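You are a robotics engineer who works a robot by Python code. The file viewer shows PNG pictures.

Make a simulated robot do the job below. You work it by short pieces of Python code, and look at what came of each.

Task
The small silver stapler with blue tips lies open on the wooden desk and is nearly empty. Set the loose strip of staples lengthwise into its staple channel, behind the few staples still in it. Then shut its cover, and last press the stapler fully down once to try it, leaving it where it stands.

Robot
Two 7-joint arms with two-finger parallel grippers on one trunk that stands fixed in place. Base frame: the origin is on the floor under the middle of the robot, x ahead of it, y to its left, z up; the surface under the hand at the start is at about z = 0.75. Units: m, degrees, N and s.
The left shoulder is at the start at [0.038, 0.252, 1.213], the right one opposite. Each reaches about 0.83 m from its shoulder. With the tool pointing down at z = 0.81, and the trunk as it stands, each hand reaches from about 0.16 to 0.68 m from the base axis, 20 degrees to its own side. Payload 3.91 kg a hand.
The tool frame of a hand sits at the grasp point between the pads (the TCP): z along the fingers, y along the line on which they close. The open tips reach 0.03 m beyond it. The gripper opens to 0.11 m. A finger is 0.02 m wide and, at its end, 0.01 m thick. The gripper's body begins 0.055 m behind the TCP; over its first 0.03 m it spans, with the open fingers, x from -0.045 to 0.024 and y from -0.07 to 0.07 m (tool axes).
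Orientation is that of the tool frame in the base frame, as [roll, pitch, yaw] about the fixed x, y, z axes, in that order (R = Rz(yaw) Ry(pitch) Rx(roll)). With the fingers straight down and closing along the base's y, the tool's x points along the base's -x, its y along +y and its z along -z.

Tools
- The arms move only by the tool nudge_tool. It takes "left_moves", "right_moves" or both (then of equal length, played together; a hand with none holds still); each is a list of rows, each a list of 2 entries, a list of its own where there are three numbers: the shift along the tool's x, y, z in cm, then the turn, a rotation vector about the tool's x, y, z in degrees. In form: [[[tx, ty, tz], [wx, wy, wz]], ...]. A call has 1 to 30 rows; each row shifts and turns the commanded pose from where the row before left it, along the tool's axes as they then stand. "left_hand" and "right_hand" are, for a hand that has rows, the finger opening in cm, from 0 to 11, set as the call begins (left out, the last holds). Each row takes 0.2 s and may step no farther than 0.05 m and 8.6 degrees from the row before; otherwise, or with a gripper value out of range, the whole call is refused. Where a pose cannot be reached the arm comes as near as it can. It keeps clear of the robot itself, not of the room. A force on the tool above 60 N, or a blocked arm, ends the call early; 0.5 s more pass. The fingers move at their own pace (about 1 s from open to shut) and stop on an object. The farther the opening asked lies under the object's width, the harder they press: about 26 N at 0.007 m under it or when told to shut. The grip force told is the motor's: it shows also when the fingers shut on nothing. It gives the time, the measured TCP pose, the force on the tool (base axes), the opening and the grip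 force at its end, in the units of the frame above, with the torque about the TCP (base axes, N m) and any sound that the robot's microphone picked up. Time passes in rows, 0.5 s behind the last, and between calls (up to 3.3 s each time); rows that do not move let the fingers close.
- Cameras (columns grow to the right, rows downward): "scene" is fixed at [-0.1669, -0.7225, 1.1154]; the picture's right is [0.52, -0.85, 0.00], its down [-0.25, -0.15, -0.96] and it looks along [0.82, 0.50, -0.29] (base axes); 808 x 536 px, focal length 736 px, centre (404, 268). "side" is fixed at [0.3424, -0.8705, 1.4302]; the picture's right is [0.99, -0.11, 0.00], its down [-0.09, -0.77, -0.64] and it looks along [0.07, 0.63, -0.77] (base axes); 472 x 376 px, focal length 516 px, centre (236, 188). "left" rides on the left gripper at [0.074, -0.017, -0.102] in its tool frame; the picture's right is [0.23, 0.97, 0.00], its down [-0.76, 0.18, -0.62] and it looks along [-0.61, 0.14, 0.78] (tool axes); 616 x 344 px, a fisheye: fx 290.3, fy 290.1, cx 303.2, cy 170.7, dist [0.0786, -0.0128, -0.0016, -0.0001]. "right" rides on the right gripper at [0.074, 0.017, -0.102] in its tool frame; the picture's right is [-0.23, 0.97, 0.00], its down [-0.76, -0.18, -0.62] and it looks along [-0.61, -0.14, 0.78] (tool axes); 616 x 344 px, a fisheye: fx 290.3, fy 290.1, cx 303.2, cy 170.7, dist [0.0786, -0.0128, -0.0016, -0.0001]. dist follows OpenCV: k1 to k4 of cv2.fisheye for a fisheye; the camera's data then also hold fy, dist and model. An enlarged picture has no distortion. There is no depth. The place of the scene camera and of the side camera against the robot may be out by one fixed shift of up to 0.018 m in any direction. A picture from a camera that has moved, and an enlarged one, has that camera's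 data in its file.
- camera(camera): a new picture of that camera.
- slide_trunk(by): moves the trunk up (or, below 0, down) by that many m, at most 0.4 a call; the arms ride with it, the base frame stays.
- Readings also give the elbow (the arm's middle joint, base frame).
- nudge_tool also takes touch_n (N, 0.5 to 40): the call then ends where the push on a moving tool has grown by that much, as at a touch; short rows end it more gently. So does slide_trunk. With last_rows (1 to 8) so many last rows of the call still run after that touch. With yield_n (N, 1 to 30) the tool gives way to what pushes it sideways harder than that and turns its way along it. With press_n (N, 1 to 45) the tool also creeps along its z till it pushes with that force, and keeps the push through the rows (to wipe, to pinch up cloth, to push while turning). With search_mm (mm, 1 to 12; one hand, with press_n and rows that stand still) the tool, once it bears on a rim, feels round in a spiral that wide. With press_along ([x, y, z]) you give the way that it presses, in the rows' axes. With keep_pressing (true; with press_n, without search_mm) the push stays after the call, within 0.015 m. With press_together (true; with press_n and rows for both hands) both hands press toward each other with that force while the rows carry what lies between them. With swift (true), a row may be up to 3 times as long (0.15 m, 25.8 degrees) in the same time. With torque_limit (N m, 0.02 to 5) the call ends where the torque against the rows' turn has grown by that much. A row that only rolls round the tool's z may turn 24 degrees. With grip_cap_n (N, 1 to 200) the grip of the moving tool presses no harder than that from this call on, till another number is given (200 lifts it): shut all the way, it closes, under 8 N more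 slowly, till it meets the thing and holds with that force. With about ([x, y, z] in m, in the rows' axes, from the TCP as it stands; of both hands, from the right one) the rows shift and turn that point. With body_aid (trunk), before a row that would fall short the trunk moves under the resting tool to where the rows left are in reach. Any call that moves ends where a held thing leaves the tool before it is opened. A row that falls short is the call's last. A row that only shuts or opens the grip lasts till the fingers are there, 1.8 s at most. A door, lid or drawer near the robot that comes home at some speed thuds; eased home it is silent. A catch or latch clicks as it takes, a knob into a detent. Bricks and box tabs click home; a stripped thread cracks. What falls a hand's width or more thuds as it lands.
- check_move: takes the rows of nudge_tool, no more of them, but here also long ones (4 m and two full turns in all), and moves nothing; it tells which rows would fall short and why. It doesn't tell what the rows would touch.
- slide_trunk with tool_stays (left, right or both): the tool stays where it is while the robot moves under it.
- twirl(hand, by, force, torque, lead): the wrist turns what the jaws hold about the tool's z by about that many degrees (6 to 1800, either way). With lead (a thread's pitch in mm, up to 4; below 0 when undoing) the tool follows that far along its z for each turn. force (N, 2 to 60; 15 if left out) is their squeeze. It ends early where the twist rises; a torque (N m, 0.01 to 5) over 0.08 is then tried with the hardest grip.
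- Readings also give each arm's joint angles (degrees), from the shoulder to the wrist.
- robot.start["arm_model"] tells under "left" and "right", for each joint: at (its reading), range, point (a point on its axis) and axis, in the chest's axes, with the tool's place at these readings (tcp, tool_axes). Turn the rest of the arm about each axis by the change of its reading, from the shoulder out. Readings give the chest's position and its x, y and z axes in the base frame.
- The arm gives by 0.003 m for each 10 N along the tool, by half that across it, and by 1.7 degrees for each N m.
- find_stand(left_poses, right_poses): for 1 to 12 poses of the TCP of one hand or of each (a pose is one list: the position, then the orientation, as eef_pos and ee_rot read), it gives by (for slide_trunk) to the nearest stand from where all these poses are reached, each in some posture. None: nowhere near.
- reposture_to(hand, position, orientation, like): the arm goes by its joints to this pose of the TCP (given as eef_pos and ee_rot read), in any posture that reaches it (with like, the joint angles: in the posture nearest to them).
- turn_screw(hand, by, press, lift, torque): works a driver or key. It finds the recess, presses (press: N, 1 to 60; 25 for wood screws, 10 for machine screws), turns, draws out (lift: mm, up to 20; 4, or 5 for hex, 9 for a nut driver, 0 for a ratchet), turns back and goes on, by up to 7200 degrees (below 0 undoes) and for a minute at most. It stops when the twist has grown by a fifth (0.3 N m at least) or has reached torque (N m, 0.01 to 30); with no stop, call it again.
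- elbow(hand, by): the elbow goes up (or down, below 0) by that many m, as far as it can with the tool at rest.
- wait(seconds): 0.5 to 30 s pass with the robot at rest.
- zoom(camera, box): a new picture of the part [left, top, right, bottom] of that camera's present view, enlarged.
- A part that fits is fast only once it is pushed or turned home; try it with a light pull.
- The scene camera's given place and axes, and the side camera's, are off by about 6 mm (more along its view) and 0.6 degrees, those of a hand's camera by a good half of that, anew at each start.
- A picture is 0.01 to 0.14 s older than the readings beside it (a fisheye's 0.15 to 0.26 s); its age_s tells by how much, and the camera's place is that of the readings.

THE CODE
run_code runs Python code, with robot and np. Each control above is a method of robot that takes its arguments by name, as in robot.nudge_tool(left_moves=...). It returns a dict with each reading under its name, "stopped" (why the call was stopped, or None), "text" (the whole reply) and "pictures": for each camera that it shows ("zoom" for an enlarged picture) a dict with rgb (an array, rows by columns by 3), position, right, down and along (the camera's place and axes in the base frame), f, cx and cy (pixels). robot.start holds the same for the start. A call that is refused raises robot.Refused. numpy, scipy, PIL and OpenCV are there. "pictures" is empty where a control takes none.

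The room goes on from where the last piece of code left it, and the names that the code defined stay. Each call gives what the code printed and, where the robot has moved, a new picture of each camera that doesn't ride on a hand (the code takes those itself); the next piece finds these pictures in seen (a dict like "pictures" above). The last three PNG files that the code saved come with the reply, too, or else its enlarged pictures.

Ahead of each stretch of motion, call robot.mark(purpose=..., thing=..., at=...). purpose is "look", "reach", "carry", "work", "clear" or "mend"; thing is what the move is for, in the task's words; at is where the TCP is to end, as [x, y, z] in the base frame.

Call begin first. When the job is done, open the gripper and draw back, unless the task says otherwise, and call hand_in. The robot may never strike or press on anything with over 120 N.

Request:
begin()

```text
The code runs in /workdir/runs/start0.
time: 0.0
left_eef_pos: [0.4307, -0.0363, 1.0676]
left_ee_rot: [-180.0, 0.0, -179.8]
left_contact_force: [0.1, 0.2, -0.5]
left_moment: [0.04, 0.03, 0.01]
left_grip_width: 0.1103
left_grip_force: 0.1
left_joint angles: [111.2, 7.5, -86.7, 91.7, 93.7, -93.7, 84.5]
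left_elbow: [0.3714, 0.2668, 1.2329]
right_eef_pos: [0.3185, -0.4013, 0.9951]
right_ee_rot: [180.0, 0.1, 180.0]
right_contact_force: [-0.3, -0.2, -0.3]
right_moment: [-0.01, 0.0, -0.01]
right_grip_width: 0.1098
right_grip_force: 0.0
right_joint angles: [5.2, 95.3, 4.0, 131.4, 88.3, -80.3, 42.4]
right_elbow: [0.0739, -0.5835, 1.2386]
trunk travel left (down, up): [-0.468, 0.046]
chest position: [0.0196, -0.0001, 1.2188]
chest axes: [[0.9533, 0.0002, -0.3021], [-0.0002, 1.0, 0.0], [0.3021, 0.0001, 0.9533]]
at 0 s; pictures: scene, side
```

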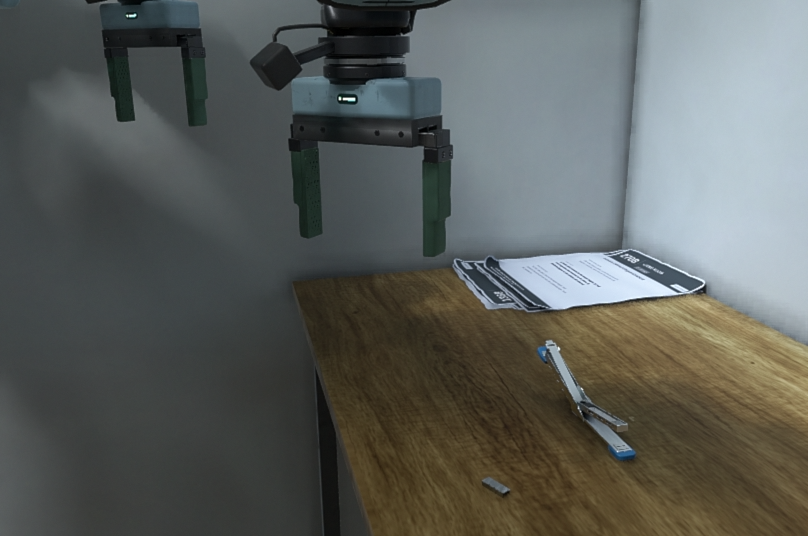

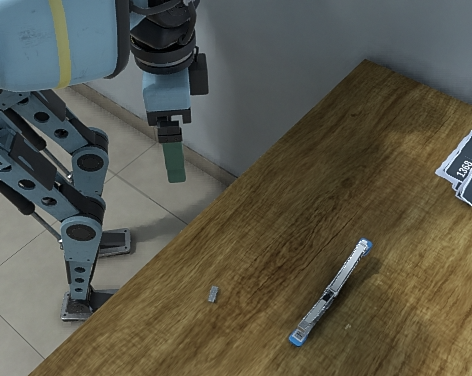

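```python
from PIL import Image
import json
print(robot.start.keys())
print(robot.start['arm_model'])
def save(p,name):
    Image.fromarray(np.asarray(p['rgb']).astype('uint8')).save(name)
def info(p):
    return {k:(v if k!='rgb' else v.shape) for k,v in p.items()}
z1=robot.zoom(camera='scene',box=[510,325,670,475])['pictures']['zoom']; save(z1,'a.png'); print(info(z1))
z2=robot.zoom(camera='side',box=[270,230,400,360])['pictures']['zoom']; save(z2,'b.png'); print(info(z2))
z3=robot.zoom(camera='scene',box=[465,460,530,510])['pictures']['zoom']; save(z3,'c.png'); print(info(z3))
```

```text
dict_keys(['stopped', 'text', 'time', 'left_eef_pos', 'left_ee_rot', 'left_contact_force', 'left_moment', 'left_grip_width', 'left_grip_force', 'left_joint angles', 'left_elbow', 'right_eef_pos', 'right_ee_rot', 'right_contact_force', 'right_moment', 'right_grip_width', 'right_grip_force', 'right_joint angles', 'right_elbow', 'trunk travel left (down, up)', 'chest position', 'chest axes', 'pictures', 'arm_model'])
{'left': {'at': [111.22, 7.52, -86.69, 91.72, 93.73, -93.67, 84.51], 'range': [[-66.0, 170.0], [-23.0, 147.0], [-147.0, 147.0], [2.0, 144.0], [-164.0, 164.0], [-115.0, 115.0], [-172.0, 172.0]], 'point': [[0.02, 0.182, 0.0], [0.02, 0.252, 0.0], [0.1123, 0.2651, 0.0358], [0.3306, 0.2659, 0.1225], [0.3656, 0.1713, 0.1422], [0.3809, -0.0362, 0.1611], [0.3975, -0.0362, 0.1087]], 'axis': [[0.0, -1.0, 0.0], [-0.362, 0.0, 0.9322], [-0.9242, -0.1309, -0.3589], [0.3684, -0.0573, -0.9279], [-0.0732, 0.9932, -0.0904], [-0.9488, -0.0973, -0.3006], [-0.302, 0.0, 0.9533]], 'slides': [False, False, False, False, False, False, False], 'tcp': [0.4383, -0.0362, -0.02], 'tool_axes': [[-0.9533, -0.0016, -0.302], [-0.0015, 1.0, -0.0005], [0.302, 0.0, -0.9533]]}, 'right': {'at': [5.17, 95.28, 4.05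, 131.43, 88.29, -80.28, 42.37], 'range': [[-66.0, 170.0], [-23.0, 147.0], [-147.0, 147.0], [2.0, 144.0], [-164.0, 164.0], [-115.0, 115.0], [-172.0, 172.0]], 'point': [[0.02, -0.182, 0.0], [0.02, -0.252, 0.0], [0.0192, -0.3514, 0.0092], [0.0469, -0.5832, 0.0353], [0.1396, -0.5402, 0.0463], [0.2953, -0.4015, 0.0587], [0.3119, -0.4015, 0.0063]], 'axis': [[0.0, -1.0, 0.0], [-0.9959, 0.0, -0.09], [-0.0083, -0.9958, 0.0917], [-0.1597, 0.0918, 0.9829], [0.7456, 0.6638, 0.0591], [0.642, -0.7392, 0.2037], [0.3022, -0.0002, -0.9532]], 'slides': [False, False, False, False, False, False, False], 'tcp': [0.3527, -0.4016, -0.1224], 'tool_axes': [[-0.9532, 0.0006, -0.3022], [0.0006, 1.0, 0.0], [0.3022, -0.0002, -0.9532]]}}
{'position': array([-0.1669, -0.7225,  1.1154]), 'right': array([ 0.5229, -0.8524,  0.    ]), 'down': array([-0.2491, -0.1528, -0.9563]), 'along': array([ 0.8152,  0.5001, -0.2922]), 'f': 2631.1, 'cx': -260.6, 'cy': -203.7, 'age_s': 0.022, 'rgb': (536, 808, 3)}
{'position': array([ 0.3424, -0.8705,  1.4302]), 'right': array([ 0.9939, -0.1105,  0.    ]), 'down': array([-0.0853, -0.7666, -0.6364]), 'along': array([ 0.0704,  0.6325, -0.7714]), 'f': 1494.0, 'cx': -50.3, 'cy': -121.5, 'age_s': 0.043, 'rgb': (376, 472, 3)}
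{'position': array([-0.1669, -0.7225,  1.1154]), 'right': array([ 0.5229, -0.8524,  0.    ]), 'down': array([-0.2491, -0.1528, -0.9563]), 'along': array([ 0.8152,  0.5001, -0.2922]), 'f': 7893.4, 'cx': -598.3, 'cy': -2058.2, 'age_s': 0.022, 'rgb': (536, 808, 3)}
at 0 s; pictures: a.png, b.png, c.png
```

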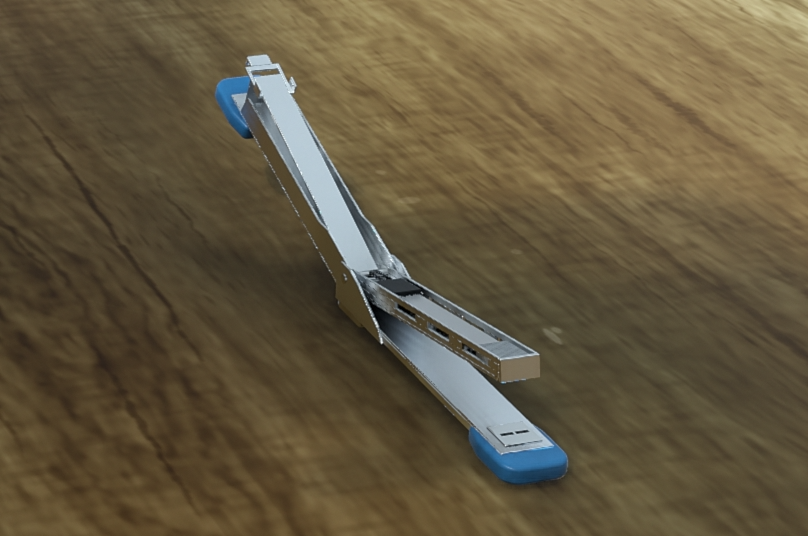

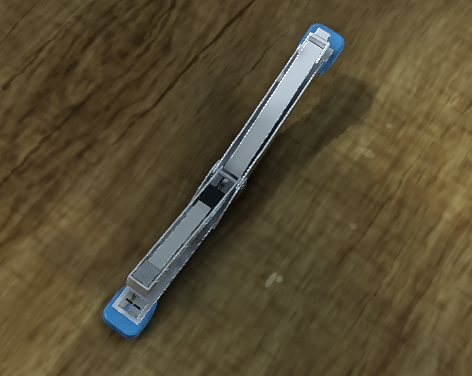

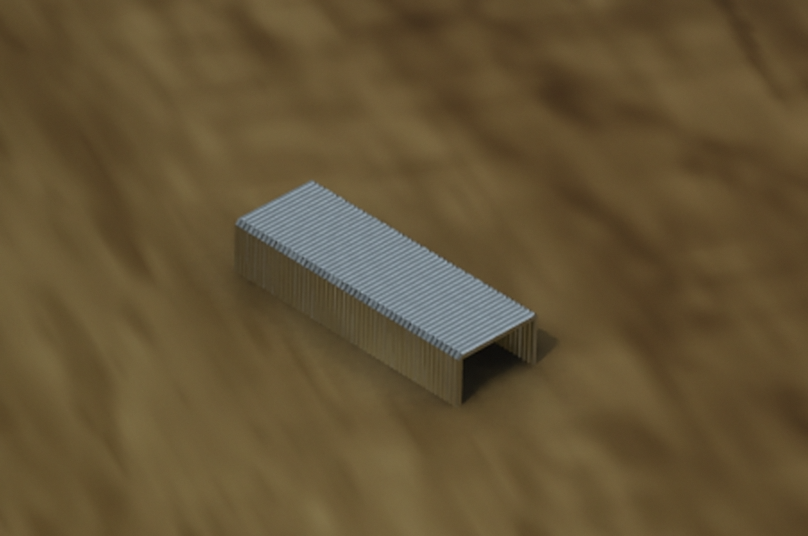

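```python
z4=robot.zoom(camera='scene',box=[570,390,642,440])['pictures']['zoom']; save(z4,'a.png'); print(info(z4))
z5=robot.zoom(camera='side',box=[282,282,348,350])['pictures']['zoom']; save(z5,'b.png'); print(info(z5))
r=robot.camera(camera='right')['pictures']; print(r.keys()); pr=r['right']; save(pr,'c.png'); print(info(pr))
```

```text
{'position': array([-0.1669, -0.7225,  1.1154]), 'right': array([ 0.5229, -0.8524,  0.    ]), 'down': array([-0.2491, -0.1528, -0.9563]), 'along': array([ 0.8152,  0.5001, -0.2922]), 'f': 7893.4, 'cx': -1761.4, 'cy': -1307.8, 'age_s': 0.022, 'rgb': (536, 808, 3)}
{'position': array([ 0.3424, -0.8705,  1.4302]), 'right': array([ 0.9939, -0.1105,  0.    ]), 'down': array([-0.0853, -0.7666, -0.6364]), 'along': array([ 0.0704,  0.6325, -0.7714]), 'f': 2856.1, 'cx': -200.8, 'cy': -519.8, 'age_s': 0.043, 'rgb': (376, 472, 3)}
dict_keys(['right'])
{'position': array([ 0.245 , -0.3832,  1.0964]), 'right': array([ 2.262e-01,  9.741e-01, -8.000e-04]), 'down': array([ 0.7624, -0.1766,  0.6225]), 'along': array([ 0.6062, -0.1415, -0.7826]), 'f': 290.3, 'cx': 303.2, 'cy': 170.7, 'fy': 290.1, 'dist': array([ 0.0786, -0.0128, -0.0016, -0.0001]), 'model': 'fisheye', 'age_s': 0.18, 'rgb': (344, 616, 3)}
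at 0 s; pictures: a.png, b.png, c.png
```

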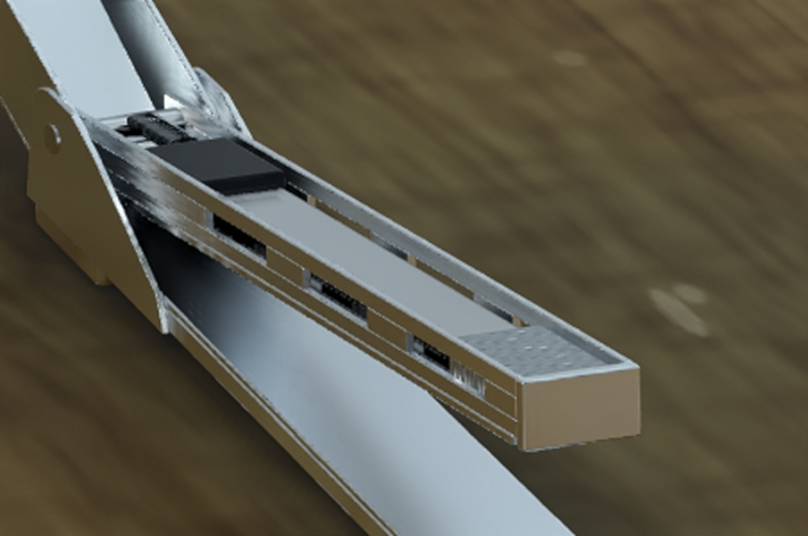

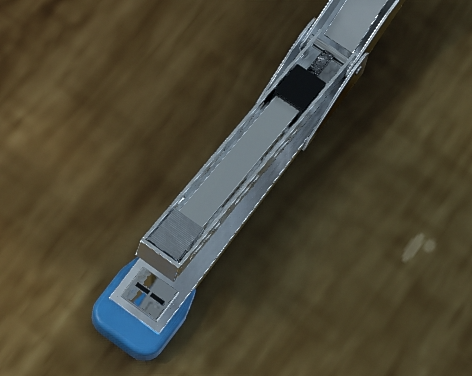

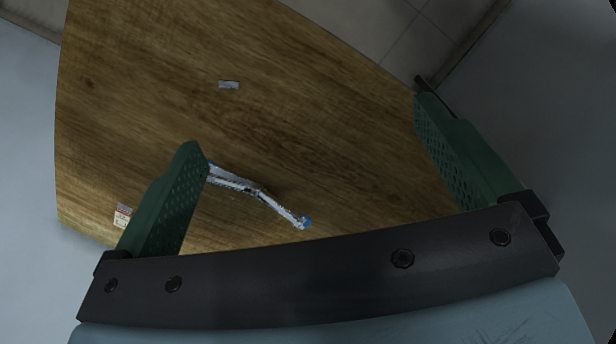

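```python
z6=robot.zoom(camera='right',box=[190,60,270,110])['pictures']['zoom']; save(z6,'a.png'); print(info(z6))
z7=robot.zoom(camera='right',box=[195,150,325,240])['pictures']['zoom']; save(z7,'b.png'); print(info(z7))
z8=robot.zoom(camera='side',box=[188,270,238,318])['pictures']['zoom']; save(z8,'c.png'); print(info(z8))
```

```text
{'position': array([ 0.245 , -0.3832,  1.0964]), 'right': array([ 2.262e-01,  9.741e-01, -8.000e-04]), 'down': array([ 0.7624, -0.1766,  0.6225]), 'along': array([ 0.6062, -0.1415, -0.7826]), 'f': 2009.9, 'cx': 849.3, 'cy': 936.8, 'age_s': 0.18, 'rgb': (616, 616, 3)}
{'position': array([ 0.245 , -0.3832,  1.0964]), 'right': array([ 2.262e-01,  9.741e-01, -8.000e-04]), 'down': array([ 0.7624, -0.1766,  0.6225]), 'along': array([ 0.6062, -0.1415, -0.7826]), 'f': 1313.1, 'cx': 515.5, 'cy': 191.4, 'age_s': 0.18, 'rgb': (616, 616, 3)}
{'position': array([ 0.3424, -0.8705,  1.4302]), 'right': array([ 0.9939, -0.1105,  0.    ]), 'down': array([-0.0853, -0.7666, -0.6364]), 'along': array([ 0.0704,  0.6325, -0.7714]), 'f': 4046.1, 'cx': 416.2, 'cy': -642.3, 'age_s': 0.043, 'rgb': (376, 472, 3)}
at 0 s; pictures: a.png, b.png, c.png
```

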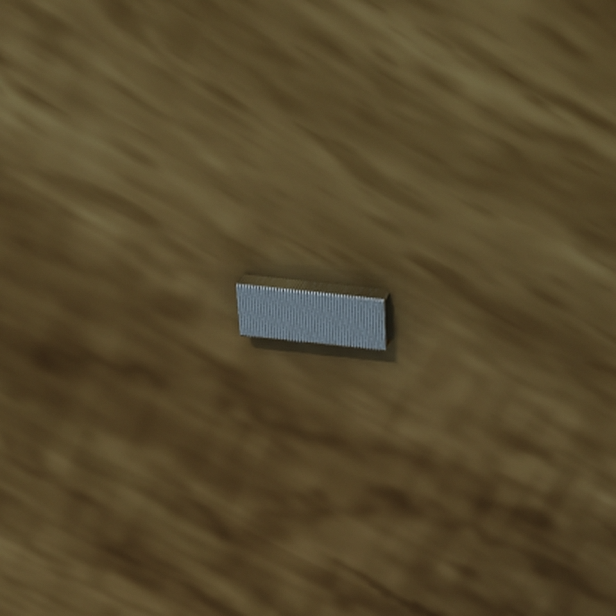

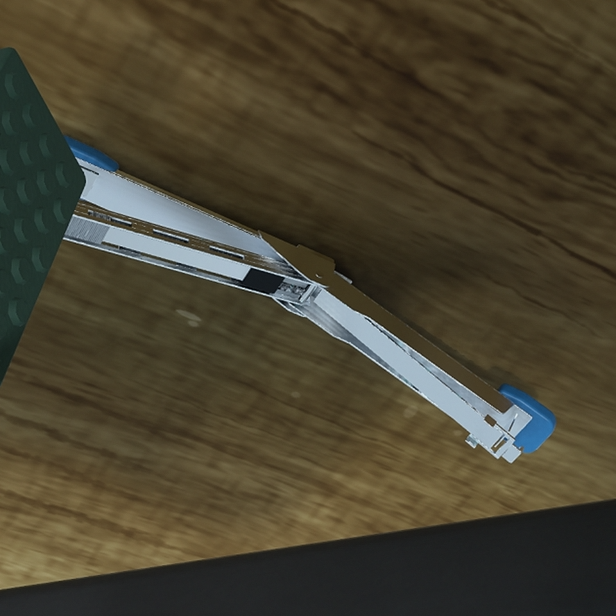

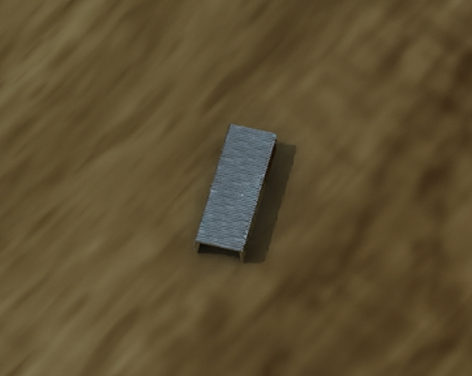

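```python
np.set_printoptions(precision=4,suppress=True)
def ray(p,u,v):
    d=p['along']+p['right']*(u-p['cx'])/p['f']+p['down']*(v-p['cy'])/p['f']
    return np.array(p['position']),d/np.linalg.norm(d)
def proj(p,X):
    d=np.array(X)-p['position']; z=d@p['along']
    return np.array([p['cx']+p['f']*(d@p['right'])/z,p['cy']+p['f']*(d@p['down'])/z])
def onz(p,u,v,z):
    o,d=ray(p,u,v); return o+d*(z-o[2])/d[2]
def tri(obs):
    A=np.zeros((3,3));b=np.zeros(3);R=[]
    for p,u,v in obs:
        o,d=ray(p,u,v);M=np.eye(3)-np.outer(d,d);A+=M;b+=M@o;R.append((o,M))
    X=np.linalg.solve(A,b)
    return X,[round(np.linalg.norm(M@(X-o))*1000,1) for o,M in R]
S3=dict(A=(236,222),B=(313,181),C=(537,314),D=(459,359))
S8=dict(A=(231,124),B=(277,133),C=(243,250),D=(196,241))
S6=dict(A=(386,298),B=(386,350),C=(240,335),D=(237,284))
for k in 'ABCD':
    print(k,tri([(z3,*S3[k]),(z8,*S8[k]),(z6,*S6[k])]),tri([(z3,*S3[k]),(z8,*S8[k])]))
for p,S in((z3,S3),(z8,S8),(z6,S6)):
    P={k:onz(p,*S[k],0.755) for k in S}
    c=sum(P.values())/4; d=P['A']+P['B']-P['C']-P['D']; w=P['B']+P['C']-P['A']-P['D']
    print(c,np.linalg.norm(d)/2,np.linalg.norm(w)/2,np.degrees(np.arctan2(d[1],d[0])),np.degrees(np.arctan2(w[1],w[0])))
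pl=robot.camera(camera='left')['pictures']['left']; save(pl,'a.png')
```

```text
A (array([ 0.3509, -0.4908,  0.7488]), [np.float64(5.0), np.float64(3.6), np.float64(4.8)]) (array([ 0.3489, -0.4893,  0.7467]), [np.float64(3.4), np.float64(3.4)])
B (array([ 0.3594, -0.4939,  0.7492]), [np.float64(5.2), np.float64(3.6), np.float64(5.1)]) (array([ 0.3574, -0.4922,  0.7468]), [np.float64(3.5), np.float64(3.5)])
C (array([ 0.3509, -0.5177,  0.7498]), [np.float64(5.4), np.float64(3.5), np.float64(5.0)]) (array([ 0.3491, -0.5159,  0.7472]), [np.float64(3.5), np.float64(3.5)])
D (array([ 0.3424, -0.5147,  0.7494]), [np.float64(5.3), np.float64(3.5), np.float64(5.0)]) (array([ 0.3405, -0.5129,  0.7469]), [np.float64(3.5), np.float64(3.5)])
[ 0.3397 -0.5034  0.755 ] 0.024319792103977157 0.009093427951498858 71.26750115185136 -17.592145996804366
[ 0.3491 -0.5108  0.755 ] 0.024678656541015493 0.008851296692024734 70.2792182612719 -18.38998081999005
[ 0.3539 -0.5049  0.755 ] 0.02541761291778455 0.00929916356256924 71.0843594722134 -20.920647388940676
at 0 s; pictures: a.png
```

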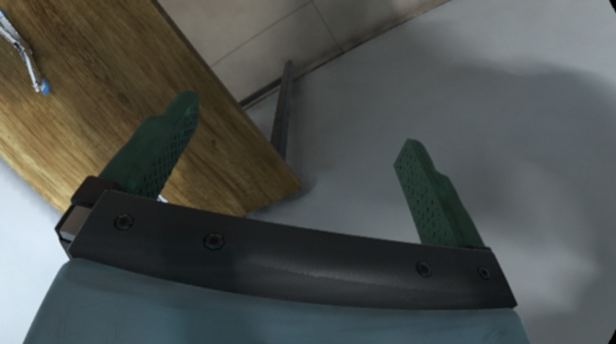

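```python
def Z(cam,box,name=None):
    p=robot.zoom(camera=cam,box=[int(round(b)) for b in box])['pictures']['zoom']
    if name: save(p,name)
    return p
f1=Z('scene',[280,140,470,266],'a.png')
f2=Z('side',[130,110,225,190],'b.png')
f3=Z('scene',[90,45,225,135],'c.png')
print(robot.start['text'])
```

```text
time: 0.0
left_eef_pos: [0.4307, -0.0363, 1.0676]
left_ee_rot: [-180.0, 0.0, -179.8]
left_contact_force: [0.1, 0.2, -0.5]
left_moment: [0.04, 0.03, 0.01]
left_grip_width: 0.1103
left_grip_force: 0.1
left_joint angles: [111.2, 7.5, -86.7, 91.7, 93.7, -93.7, 84.5]
left_elbow: [0.3714, 0.2668, 1.2329]
right_eef_pos: [0.3185, -0.4013, 0.9951]
right_ee_rot: [180.0, 0.1, 180.0]
right_contact_force: [-0.3, -0.2, -0.3]
right_moment: [-0.01, 0.0, -0.01]
right_grip_width: 0.1098
right_grip_force: 0.0
right_joint angles: [5.2, 95.3, 4.0, 131.4, 88.3, -80.3, 42.4]
right_elbow: [0.0739, -0.5835, 1.2386]
trunk travel left (down, up): [-0.468, 0.046]
chest position: [0.0196, -0.0001, 1.2188]
chest axes: [[0.9533, 0.0002, -0.3021], [-0.0002, 1.0, 0.0], [0.3021, 0.0001, 0.9533]]
at 0 s; pictures: a.png, b.png, c.png
```

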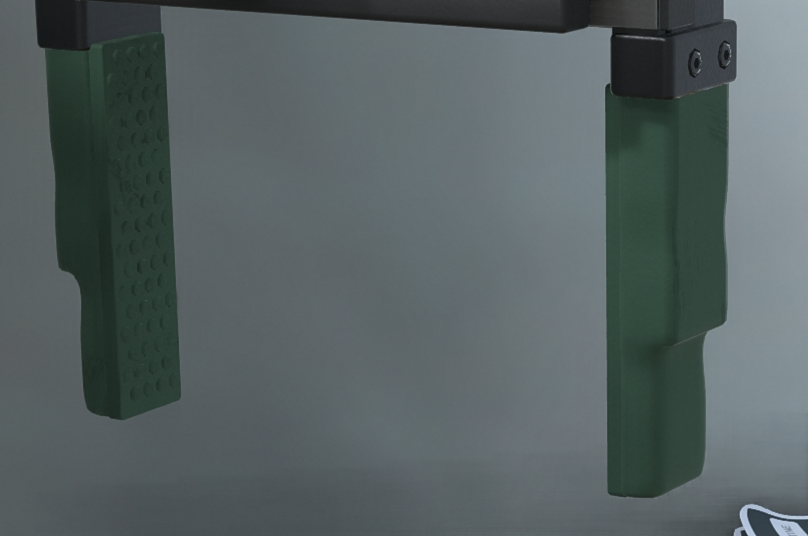

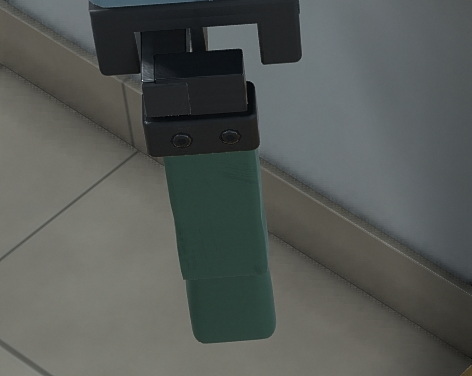

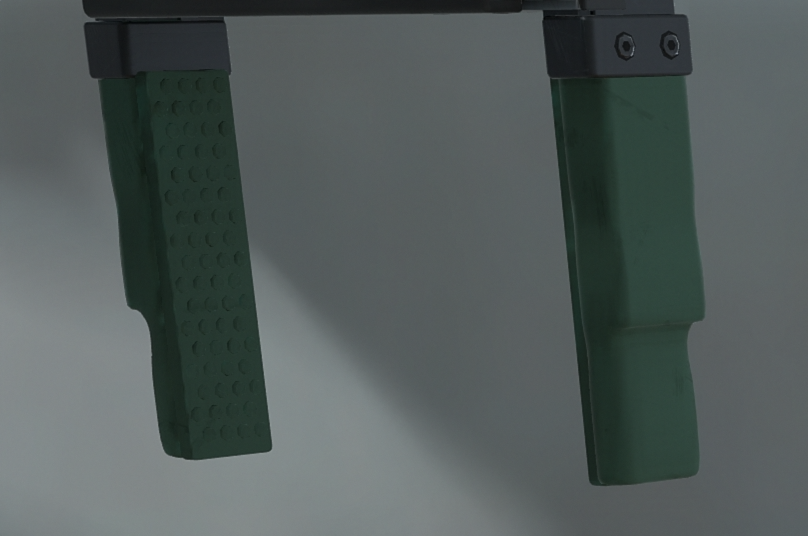

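```python
from scipy.spatial.transform import Rotation as Rot
from scipy.optimize import least_squares
def RR(e): return Rot.from_euler('xyz',e,degrees=True).as_matrix()
st=robot.start
def T(s,h,v): return np.array(s[h+'_eef_pos'])+RR(s[h+'_ee_rot'])@np.array(v)
for h,p in(('right',f1),('left',f3)):
    w=st[h+'_grip_width']/2
    for sy in(1,-1):
        for sx in(1,-1):
            print(h,sx,sy,proj(p,T(st,h,[sx*.01,sy*w,.03])))
for sx in (1,-1): print(proj(f2,T(st,'right',[sx*.01,-.065,.03])))
# stapler
print('front top -x',tri([(z4,521,378),(z5,139,240)]))
print('front top +x',tri([(z4,640,365),(z5,179,266)]))
print('pusher front -x',tri([(z4,205,182),(z5,274,95),(z7,249,267)]))
print('pusher front +x',tri([(z4,284,171),(z5,301,111),(z7,242,286)]))
print('staples rear +x',tri([(z4,536,325),(z5,204,227),(z7,101,243)]))
print('hinge -x',tri([(z4,52,138),(z7,318,275)]))
print('cover blade',tri([(z1,257,56),(z2,324,30),(z7,516,458)]))
g1=Z('right',[150,120,230,200],'a.png'); g2=Z('right',[390,70,470,150],'b.png'); g3=Z('left',[0,0,90,110],'c.png')
for p,sy in((g1,-1),(g2,1)):
    for sx in(1,-1): print(sy,sx,proj(p,T(st,'right',[sx*.01,sy*.0549,.03])))
```

```text
right 1 1 [163.5634 381.898 ]
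right -1 1 [224.3813 361.3649]
right 1 -1 [647.1865 459.1301]
right -1 -1 [700.1893 434.4903]
left 1 1 [239.5066 397.109 ]
left -1 1 [320.8339 389.5894]
left 1 -1 [635.4081 424.5406]
left -1 -1 [714.3271 415.9887]
[200.3094 323.0814]
[279.6753 316.34  ]
front top -x (array([ 0.4586, -0.5754,  0.7735]), [np.float64(4.7), np.float64(4.7)])
front top +x (array([ 0.4671, -0.5832,  0.7732]), [np.float64(4.4), np.float64(4.4)])
pusher front -x (array([ 0.5048, -0.5353,  0.7648]), [np.float64(6.4), np.float64(6.1), np.float64(6.7)])
pusher front +x (array([ 0.5112, -0.5406,  0.765 ]), [np.float64(6.2), np.float64(6.4), np.float64(7.5)])
staples rear +x (array([ 0.4776, -0.5736,  0.7737]), [np.float64(6.3), np.float64(5.5), np.float64(6.5)])
hinge -x (array([ 0.5194, -0.5137,  0.7604]), [np.float64(6.0), np.float64(6.0)])
cover blade (array([ 0.5825, -0.4625,  0.7946]), [np.float64(6.3), np.float64(6.6), np.float64(8.1)])
-1 1 [388.8452 125.2812]
-1 -1 [495.9419 325.4226]
1 1 [112.5933 203.2223]
1 -1 [113.1993 429.3085]
at 0 s; pictures: a.png, b.png, c.png
```

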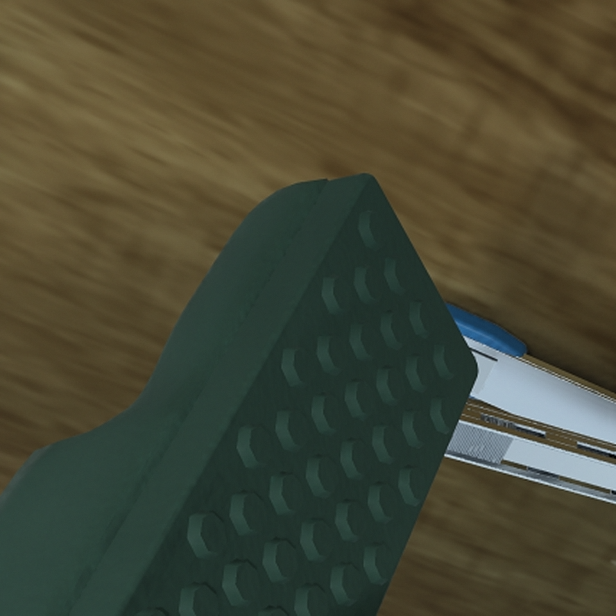

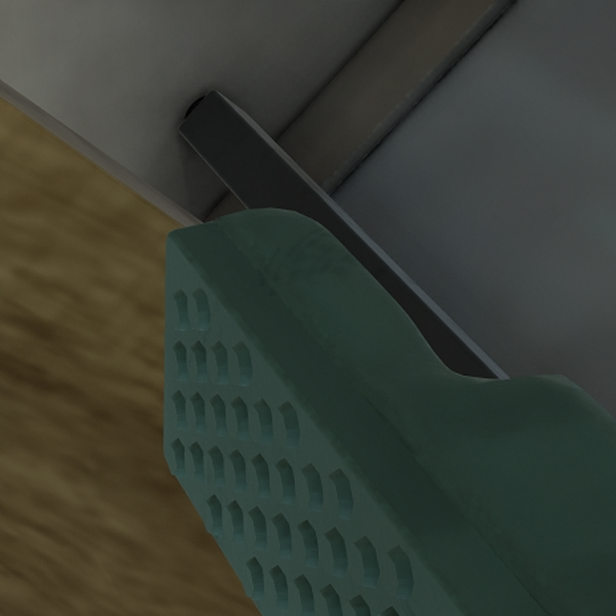

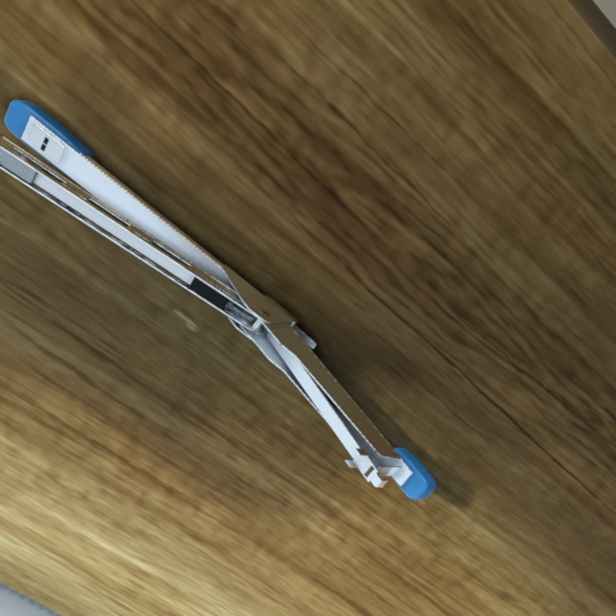

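```python
g4=Z('left',[150,75,230,155],'a.png'); g5=Z('left',[370,120,450,200],'b.png')
for p,sy in((g4,-1),(g5,1)):
    for sx in(1,-1): print(sy,sx,proj(p,T(st,'left',[sx*.01,sy*.0551,.03])))
g6=Z('right',[205,160,275,215],'c.png')
```

```text
-1 1 [394.8638 149.5201]
-1 -1 [395.5195 385.2343]
1 1 [269.5625 117.3787]
1 -1 [161.2337 319.9695]
at 0 s; pictures: a.png, b.png, c.png
```

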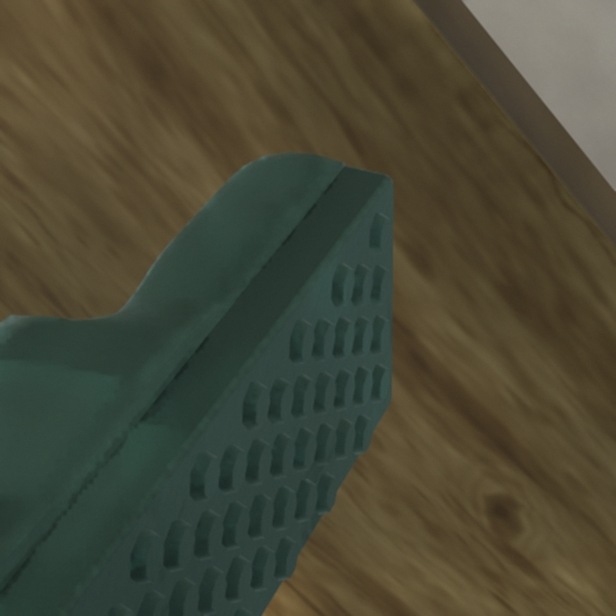

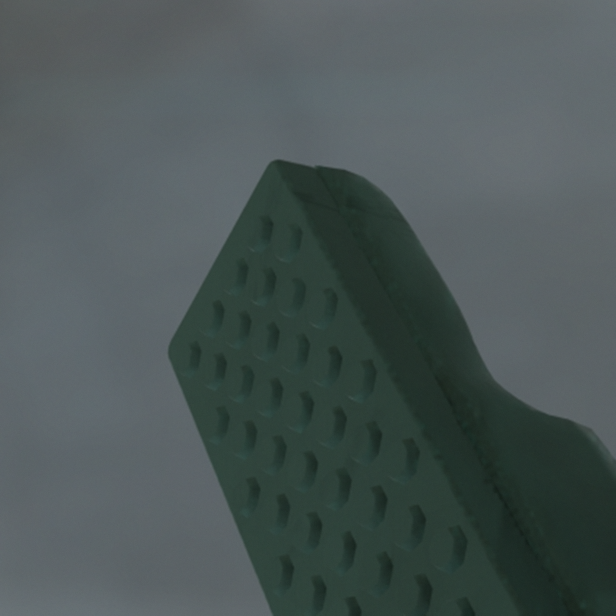

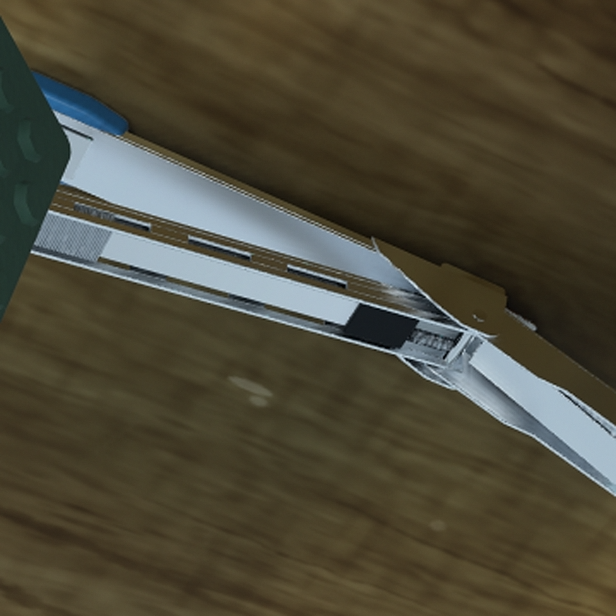

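```python
CAMS=['scene','side','right','left']
def corr(p,c):
    R=np.stack([p['right'],p['down'],p['along']],1)
    U,_,Vt=np.linalg.svd(R);R=U@Vt
    q=dict(p); R2=R@Rot.from_rotvec(c[3:6]).as_matrix()
    q['position']=np.array(p['position'])+R@c[:3]; q['right'],q['down'],q['along']=R2.T
    return q
OBS=[] # (cam,pic,name,u,v,sig)
FOBS=[] # (cam,pic,state,hand,sx,sy,u,v,sig)
def add(name,*L,sig=1.5):
    for cam,p,u,v in L: OBS.append((cam,p,name,u,v,sig))
for k in 'ABCD': add('s'+k,('scene',z3,*S3[k]),('side',z8,*S8[k]),('right',z6,*S6[k]))
add('frontL',('scene',z4,521,378),('side',z5,139,240))
add('frontR',('scene',z4,640,365),('side',z5,179,266))
add('pushR',('scene',z4,284,171),('side',z5,301,111),('right',g6,343,335),('left',g3,188,288),sig=2)
add('stapR',('scene',z4,536,325),('side',z5,204,227),('right',g6,96,263),('left',g3,29,183),sig=2)
add('hingeL',('scene',z4,52,138),('right',g6,479,317),('left',g3,266,314),sig=2)
add('blade',('scene',z1,257,56),('side',z2,324,30),('right',z7,516,458),('left',g3,382,485),sig=2)
add('spot',('scene',z4,678,311),('side',z5,413,247),('right',g6,250,386),('left',g3,184,319),sig=2.5)
add('cheekL',('scene',z4,166,333),('right',g6,373,237),sig=2.5)
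for sx,sy,u,v in((1,1,122,420),(-1,1,181,400),(1,-1,608,496)): FOBS.append(('scene',f1,st,'right',sx,sy,u,v,2))
for sx,sy,u,v in((1,1,192,460),(-1,1,272,451),(1,-1,591,485)): FOBS.append(('scene',f3,st,'left',sx,sy,u,v,3))
FOBS+= [('right',g1,st,'right',1,-1,371,171,2),('right',g1,st,'right',-1,-1,480,372,2),('right',g2,st,'right',1,1,167,231,2),('right',g2,st,'right',-1,1,164,456,3)]
FOBS+= [('left',g4,st,'left',1,-1,393,177,2),('left',g4,st,'left',-1,-1,392,404,3),('left',g5,st,'left',1,1,273,158,2),('left',g5,st,'left',-1,1,166,352,2)]
add('scr1',('scene',f1,696,63),('side',f2,182,140)); add('scr2',('scene',f1,726,55),('side',f2,230,136))
CC={c:np.zeros(6) for c in CAMS}; PT={}
def BA(verbose=True):
    global CC,PT,FG
    names=sorted({o[2] for o in OBS})
    P0=[tri([(corr(o[1],CC[o[0]]),o[3],o[4]) for o in OBS if o[2]==n])[0] for n in names]
    x0=np.concatenate([np.concatenate([CC[c] for c in CAMS]),[0.01,0.0,0.03],np.ravel(P0)])
    def res(x,det=False):
        C={c:x[6*i:6*i+6] for i,c in enumerate(CAMS)}; fg=x[24:27]; P=dict(zip(names,x[27:].reshape(-1,3)))
        r=[];cache={}
        def cp(cam,p):
            if id(p) not in cache: cache[id(p)]=corr(p,C[cam])
            return cache[id(p)]
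        for cam,p,n,u,v,s in OBS:
            e=(proj(cp(cam,p),P[n])-[u,v]); r+=list(e/s)
            if det: print(cam,n,e.round(1))
        for cam,p,s_,h,sx,sy,u,v,s in FOBS:
            e=(proj(cp(cam,p),T(s_,h,[sx*fg[0],sy*(s_[h+'_grip_width']/2+fg[1]),fg[2]]))-[u,v]); r+=list(e/s)
            if det: print(cam,h,sx,sy,e.round(1))
        for c in CAMS:
            sp,sr=(0.012,0.6) if c in('scene','side') else (0.003,0.35)
            r+=list(C[c][:3]/sp)+list(C[c][3:]/np.radians(sr))
        r+=list((fg-[0.01,0,0.03])/[0.0005,0.0005,0.001])
        return np.array(r)
    s=least_squares(res,x0,loss='soft_l1',x_scale=0.001)
    x=s.x; CC={c:x[6*i:6*i+6] for i,c in enumerate(CAMS)}; FG=x[24:27]; PT=dict(zip(names,x[27:].reshape(-1,3)))
    if verbose: res(x,True)
    sd=np.sqrt(np.diag(np.linalg.inv(s.jac.T@s.jac)))
    for i,c in enumerate(CAMS): print(c,(CC[c][:3]*1000).round(1),np.degrees(CC[c][3:]).round(2))
    print('finger',FG,'cost',s.cost)
    for i,n in enumerate(names): print(n,PT[n],(sd[27+3*i:30+3*i]*1000).round(1))
BA()
```

```text
scene sA [-0.5  0.3]
side sA [-0.  -0.2]
right sA [-0.7  1.4]
scene sB [ 0.  -0.1]
side sB [-0.4  0.5]
right sB [0.4 0.2]
scene sC [-0.  -0.1]
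side sC [-0.3  0.4]
right sC [0.2 0.2]
scene sD [0.2 0. ]
side sD [ 0.3 -0.4]
right sD [-0.1 -0.4]
scene frontL [0.3 0.2]
side frontL [-0.1 -1.3]
scene frontR [-0.2 -0.2]
side frontR [0.1 1. ]
scene pushR [-0.1 -0.1]
side pushR [ 2.2 -1. ]
right pushR [-0.8 -1.2]
left pushR [ 0.1 -0.5]
scene stapR [ 0.7 -0.5]
side stapR [-0.8 -0.4]
right stapR [ 0.3 -0.9]
left stapR [0.7 0. ]
scene hingeL [ 0.3 -0.2]
right hingeL [ 0.5 -0.8]
left hingeL [-0.2  0.1]
scene blade [-0.8  0.5]
side blade [1. 1.]
right blade [ 0.9 -0.1]
left blade [-1.5  0.2]
scene spot [-0.2  0.2]
side spot [-0.1 -0.1]
right spot [-0.6  0.8]
left spot [ 0.7 -0.4]
scene cheekL [-0.5  0.5]
right cheekL [-0.6  1.4]
scene scr1 [0.1 0.1]
side scr1 [-0.  -0.1]
scene scr2 [-0.2 -0.2]
side scr2 [0.1 0.4]
scene right 1 1 [0.8 1.2]
scene right -1 1 [ 1.3 -0.1]
scene right 1 -1 [-0.8 -0.5]
scene left 1 1 [ 0.2 -0.4]
scene left -1 1 [-0.3 -0.1]
scene left 1 -1 [-0.1 -0.2]
right right 1 -1 [-0.8  0.6]
right right -1 -1 [ 0.8 -1.5]
right right 1 1 [ 0.1 -0.5]
right right -1 1 [0.2 2.5]
left left 1 -1 [-0.1  0.5]
left left -1 -1 [-0.5  0.6]
left left 1 1 [ 0.3 -0.2]
left left -1 1 [ 0.  -0.7]
scene [ 5.8 -5.3 -5.8] [0.16 0.2  0.7 ]
side [ 1.8 -2.7 -7.6] [ 0.3   0.02 -0.35]
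right [-0.8 -3.5  5.2] [-0.   -0.18  0.14]
left [-0.7 -1.8 -1.5] [ 0.06  0.26 -0.44]
finger [0.0098 0.0008 0.0297] cost 10.794143760929263
blade [ 0.5845 -0.4643  0.7973] [1.9 1.3 2.2]
cheekL [ 0.5029 -0.5345  0.7528] [1.8 1.4 2.3]
frontL [ 0.4621 -0.578   0.7795] [1.5 1.5 2. ]
frontR [ 0.4706 -0.586   0.779 ] [1.5 1.5 2. ]
hingeL [ 0.5194 -0.5173  0.7616] [1.7 1.4 2.2]
pushR [ 0.513  -0.5419  0.7673] [1.6 1.4 2.2]
sA [ 0.352  -0.4914  0.7535] [1.  0.9 1.8]
sB [ 0.3605 -0.4945  0.7537] [1.  1.  1.8]
sC [ 0.3522 -0.5181  0.7537] [1.  1.  1.8]
sD [ 0.3437 -0.5151  0.7534] [1.  1.  1.8]
scr1 [ 0.3127 -0.4728  1.0445] [2.1 1.2 1.2]
scr2 [ 0.3236 -0.4729  1.0446] [2.1 1.2 1.2]
spot [ 0.5369 -0.5742  0.7499] [1.8 1.6 2.4]
stapR [ 0.4792 -0.5748  0.7758] [1.5 1.5 2.1]
at 0 s; pictures: none, as the robot has not moved
```

```python
def Rh(head,tilt=0):
    h,t=np.radians(head),np.radians(tilt)
    x=np.array([np.cos(h)*np.cos(t),np.sin(h)*np.cos(t),np.sin(t)])
    z=np.array([np.cos(h)*np.sin(t),np.sin(h)*np.sin(t),-np.cos(t)])
    return np.stack([x,np.cross(z,x),z],1)
def rows_from(p,R,poses):
    rows=[]
    for q,Q in poses:
        rows.append([[float(a) for a in R.T@(q-p)*100],[float(a) for a in Rot.from_matrix(R.T@Q).as_rotvec(degrees=True)]]); p,R=q,Q
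    return rows
def ease(n): 
    t=np.arange(1,n+1)/n; return t*t*(3-2*t)
def line(p,R,q,Q,n):
    w=Rot.from_matrix(R.T@Q).as_rotvec()
    return [(p+(q-p)*s,R@Rot.from_rotvec(w*s).as_matrix()) for s in ease(n)]
cp_=np.array(st['right_eef_pos']); cR=RR(st['right_ee_rot'])
sc=sum(PT['s'+k] for k in 'ABCD')/4; d=PT['sC']+PT['sD']-PT['sA']-PT['sB']; sh=np.degrees(np.arctan2(d[1],d[0]))%360
print(sc,sh)
pre=np.array([sc[0],sc[1],0.815]); Rg=Rh(sh)
Rp=Rh(225,11.5); tip=np.array([0.489,-0.559,0.773])
poses=[(pre,Rg),(pre-[0,0,.033],Rg),(pre+[0,0,.02],Rg),(tip-Rp[:,2]*.06,Rp),(tip-Rp[:,2]*.03,Rp)]
print(robot.check_move(right_moves=rows_from(cp_,cR,poses))['text'])
```

```text
[ 0.3521 -0.5048  0.7536] 250.62160865609695
right hand would fall short: row 5 (row 5: joint 1, 2 at its end (1 is at the shoulder); short by 0.007 m and 0.0 degrees; another posture of the arm reaches the last pose; with body_aid the robot looks for a place from which the rows are in reach)
at 0 s; pictures: scene, side
```

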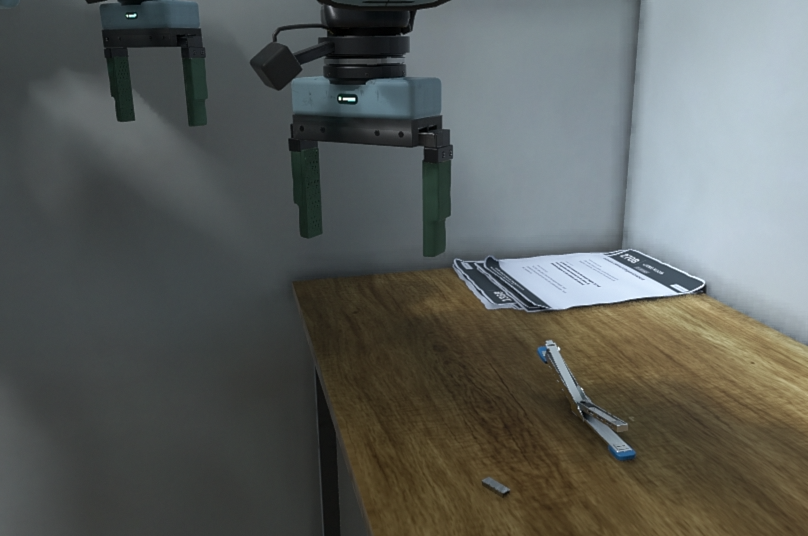

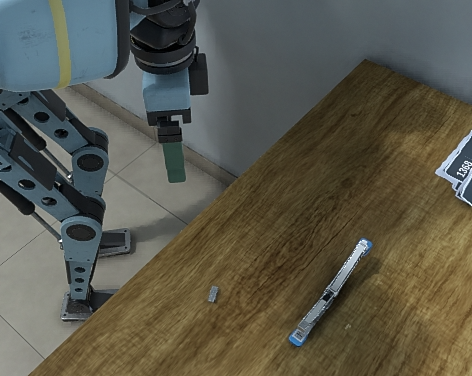

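```python
AM=st['arm_model']['right']
def fk(q,chp,chR):
    Rm=np.eye(3);t=np.zeros(3);pts=[]
    for i in range(7):
        a=np.array(AM['axis'][i]);a/=np.linalg.norm(a);p=np.array(AM['point'][i])
        pts.append(chp+chR@(Rm@p+t))
        Ri=Rot.from_rotvec(a*np.radians(q[i]-AM['at'][i])).as_matrix()
        t=t+Rm@(p-Ri@p);Rm=Rm@Ri
    return chp+chR@(Rm@np.array(AM['tcp'])+t),chR@Rm@np.array(AM['tool_axes']).T,pts
chp=np.array(st['chest position']);chR=np.array(st['chest axes']).T
print(fk(AM['at'],chp,chR)[:2])
lo,hi=np.array(AM['range']).T
def ik(p,R,q0,chp,chR):
    def r(q):
        a,B,_=fk(q,chp,chR); return np.r_[(a-p)*1000,Rot.from_matrix(B.T@R).as_rotvec(degrees=True)*3,(q-q0)*0.03]
    s=least_squares(r,np.clip(q0,lo+.01,hi-.01),bounds=(lo,hi)); return s.x,np.linalg.norm(s.fun[:6])
u=np.array([-1,-1,0])/2**.5; v=np.array([-1,1,0])/2**.5
def lean(phi): return Rot.from_rotvec(u*np.radians(phi)).as_matrix()@Rh(225)
print(lean(45)[:,2])
Rl=lean(45)
seq=poses+[(np.array([.59,-.46,.765])-Rl[:,2]*.03,Rl),(np.array([.525,-.522,.85])-Rl[:,2]*.03,Rl),(np.array([.468,-.58,.80]),Rh(225))]
for dz in (0,-.06,-.1,-.14):
    q=np.array(AM['at']);print(dz)
    p0,R0=cp_,cR
    for p,R in seq:
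        for a,B in line(p0,R0,p,R,4): q,e=ik(a,B,q,chp+[0,0,dz],chR)
        p0,R0=p,R
        print(q.round(0),round(e,1),fk(q,chp+[0,0,dz],chR)[2][3].round(3))
print(robot.find_stand(right_poses=[[*map(float,p),*map(float,Rot.from_matrix(R).as_euler('xyz',degrees=True))] for p,R in seq])['text'])
```

```text
(array([ 0.3189, -0.4016,  0.9956]), array([[-1.    ,  0.0004,  0.0001],
       [ 0.0004,  1.    , -0.0002],
       [-0.0001, -0.0002, -1.    ]]))
[ 0.5    -0.5    -0.7071]
0
[ 17.  72. -20. 101.  68. -74. -53.] 0.0 [ 0.065 -0.566  1.101]
[ 18.  68. -22.  97.  64. -72. -55.] 0.0 [ 0.067 -0.556  1.078]
[ 16.  75. -19. 103.  70. -75. -52.] 0.0 [ 0.065 -0.571  1.116]
[ 60.  46. -34.  58.  47. -95. -48.] 0.0 [ 0.22  -0.482  1.051]
[ 59.  45. -35.  54.  46. -90. -50.] 0.0 [ 0.221 -0.475  1.043]
[ 47.  38. -41.  77.   2. -68. -11.] 0.0 [ 0.192 -0.441  0.984]
[ 38.  57. -33. 100.  14. -74. -11.] 0.0 [ 0.129 -0.523  1.039]
[ 49.  53. -28.  60.  58. -82. -54.] 0.0 [ 0.173 -0.508  1.046]
-0.06
[ 17.  82. -19. 107.  76. -74. -50.] 0.0 [ 0.067 -0.58   1.095]
[ 18.  77. -21. 104.  72. -74. -51.] 0.0 [ 0.067 -0.574  1.068]
[ 17.  85. -18. 109.  79. -74. -50.] 0.0 [ 0.067 -0.583  1.114]
[  63.   51.  -35.   65.   51. -102.  -46.] 0.0 [ 0.217 -0.499  1.014]
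[ 61.  50. -36.  62.  50. -98. -47.] 0.0 [ 0.213 -0.496  1.005]
[ 50.  43. -42.  86.   8. -76. -12.] 0.0 [ 0.195 -0.465  0.948]
[ 43.  62. -34. 106.  21. -80. -12.] 0.0 [ 0.134 -0.539  1.011]
[ 51.  58. -29.  68.  63. -88. -50.] 0.0 [ 0.165 -0.528  1.012]
-0.1
[  6.  78.   2. 110.  76. -84. -51.] 0.0 [ 0.055 -0.578  1.042]
[  9.  75.  -4. 108.  72. -83. -52.] 0.0 [ 0.055 -0.573  1.02 ]
[  4.  79.   7. 111.  77. -87. -51.] 0.0 [ 0.053 -0.579  1.047]
[  64.   50.  -28.   68.   46. -109.  -48.] 0.0 [ 0.22  -0.497  0.975]
[  61.   49.  -28.   66.   46. -105.  -48.] 0.0 [ 0.214 -0.496  0.966]
[ 49.  43. -35.  91.   8. -81. -18.] 0.0 [ 0.194 -0.465  0.907]
[ 41.  60. -25. 109.  22. -86. -19.] 0.0 [ 0.135 -0.535  0.963]
[ 50.  57. -20.  72.  59. -97. -50.] 0.0 [ 0.165 -0.526  0.969]
-0.14
[  3.  79.  11. 112.  78. -91. -51.] 0.0 [ 0.053 -0.579  1.007]
[  6.  77.   4. 110.  75. -87. -52.] 0.0 [ 0.053 -0.577  0.994]
[  4.  79.  14. 113.  80. -94. -51.] 0.0 [ 0.053 -0.58   1.008]
[  67.   51.  -27.   70.   47. -114.  -48.] 0.0 [ 0.224 -0.501  0.949]
[  64.   51.  -27.   69.   47. -110.  -48.] 0.0 [ 0.217 -0.501  0.939]
[ 52.  44. -34.  95.  11. -86. -20.] 0.0 [ 0.2   -0.473  0.88 ]
[ 45.  61. -23. 111.  25. -91. -21.] 0.0 [ 0.142 -0.538  0.935]
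[  53.   59.  -18.   74.   59. -102.  -49.] 0.0 [ 0.167 -0.531  0.941]
by: -0.2
at 0 s; pictures: scene, side
```

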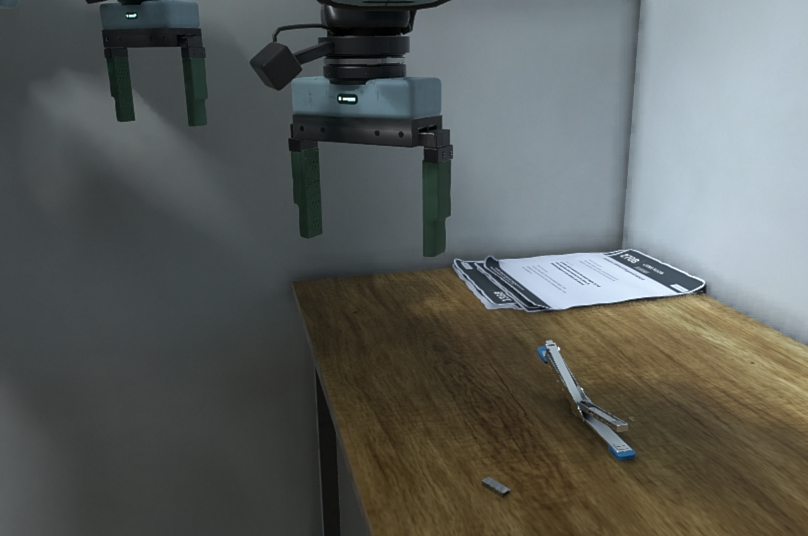

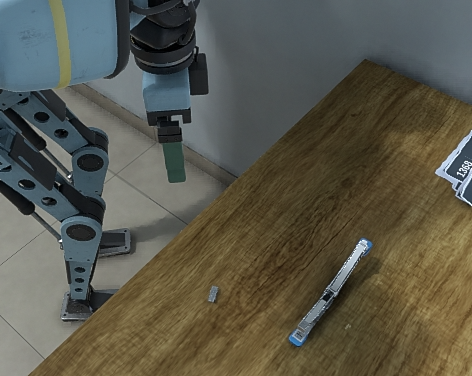

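```python
pre=np.array([sc[0],sc[1],0.845])
for seed in ([17,72,-20,101,68,-74,-53],[35,70,-40,103,70,-74,-53],[50,65,-58,103,75,-70,-53]):
    q,e=ik(pre,Rg,np.array(seed,float),chp,chR); print(q.round(1),e,fk(q,chp,chR)[2][3])
    for s in np.linspace(0,1,6):
        a,B,_=fk(np.array(AM['at'])*(1-s)+q*s,chp,chR); print('   ',a,B[:,2])
```

```text
[ 15.8  76.3 -18.  104.4  71.2 -74.9 -51.7] 0.003561472675534466 [ 0.0646 -0.5733  1.1242]
    [ 0.3189 -0.4016  0.9956] [ 0.0001 -0.0002 -1.    ]
    [ 0.3341 -0.4258  0.9726] [ 0.0186  0.0137 -0.9997]
    [ 0.3447 -0.4493  0.9456] [ 0.028   0.0193 -0.9994]
    [ 0.3511 -0.4709  0.9149] [ 0.0279  0.0181 -0.9994]
    [ 0.3534 -0.4896  0.8811] [ 0.0184  0.0113 -0.9997]
    [ 0.3521 -0.5048  0.845 ] [-0. -0. -1.]
[ 31.8  81.9 -39.  104.4  75.3 -68.5 -49.7] 0.008464623871601748 [ 0.0775 -0.5789  1.1548]
    [ 0.3189 -0.4016  0.9956] [ 0.0001 -0.0002 -1.    ]
    [ 0.3317 -0.4257  0.9709] [ 0.0106  0.0188 -0.9997]
    [ 0.341  -0.4487  0.9427] [ 0.0163  0.0284 -0.9994]
    [ 0.3471 -0.4697  0.9116] [ 0.0164  0.0285 -0.9994]
    [ 0.3506 -0.4883  0.8786] [ 0.0107  0.0191 -0.9997]
    [ 0.3521 -0.5048  0.845 ] [-0. -0. -1.]
[ 48.2  83.7 -57.7 104.4  77.1 -65.6 -48.9] 0.007366023457436054 [ 0.0839 -0.5801  1.1679]
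    [ 0.3189 -0.4016  0.9956] [ 0.0001 -0.0002 -1.    ]
    [ 0.3303 -0.426   0.9699] [ 0.0074  0.0229 -0.9997]
    [ 0.3387 -0.4486  0.9407] [ 0.0118  0.0361 -0.9993]
    [ 0.3447 -0.4688  0.9091] [ 0.0119  0.0378 -0.9992]
    [ 0.349  -0.4871  0.8766] [ 0.0076  0.0264 -0.9996]
    [ 0.3521 -0.5048  0.845 ] [-0. -0. -1.]
at 0 s; pictures: none, as the robot has not moved
```

```python
def eul(R): return [float(a) for a in Rot.from_matrix(R).as_euler('xyz',degrees=True)]
def L(a): return [float(x) for x in a]
def show(s):
    print('t',s['time'],'stopped',s['stopped'],*[f"{k[6:]}={s[k]}" for k in s if k.startswith('right')],sep=' | ')
robot.mark(purpose='reach',thing='loose strip of staples',at=L([sc[0],sc[1],0.782]))
s1=robot.reposture_to(hand='right',position=L(pre),orientation=eul(Rg),like=[32,82,-39,104,75,-68,-50])
print(s1['text'])
h1=robot.camera(camera='right')['pictures']['right']; save(h1,'a.png')
cp_=np.array(s1['right_eef_pos']); cR=RR(s1['right_ee_rot'])
print(robot.check_move(right_moves=rows_from(cp_,cR,seq[1:]))['text'])
```

```text
time: 2.7
left_eef_pos: [0.4308, -0.0363, 1.0674]
left_ee_rot: [-180.0, 0.0, -179.8]
left_contact_force: [-0.6, -0.7, 0.2]
left_moment: [-0.03, -0.03, 0.05]
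left_grip_width: 0.1103
left_grip_force: 0.1
left_joint angles: [111.0, 7.5, -86.8, 91.6, 93.7, -93.6, 84.4]
left_elbow: [0.3714, 0.2668, 1.2329]
right_eef_pos: [0.3528, -0.5052, 0.8436]
right_ee_rot: [180.0, 0.1, -109.3]
right_contact_force: [0.7, 0.4, 0.5]
right_moment: [-0.02, 0.01, -0.01]
right_grip_width: 0.1098
right_grip_force: 0.1
right_joint angles: [31.0, 81.3, -38.0, 103.9, 75.3, -68.9, -50.3]
right_elbow: [0.0764, -0.5764, 1.1549]
trunk travel left (down, up): [-0.468, 0.046]
chest position: [0.0182, -0.0006, 1.2199]
chest axes: [[0.9541, 0.0, -0.2995], [0.0, 1.0, 0.0], [0.2995, 0.0, 0.9541]]
every row is in reach
at 3 s; pictures: scene, side, a.png
```

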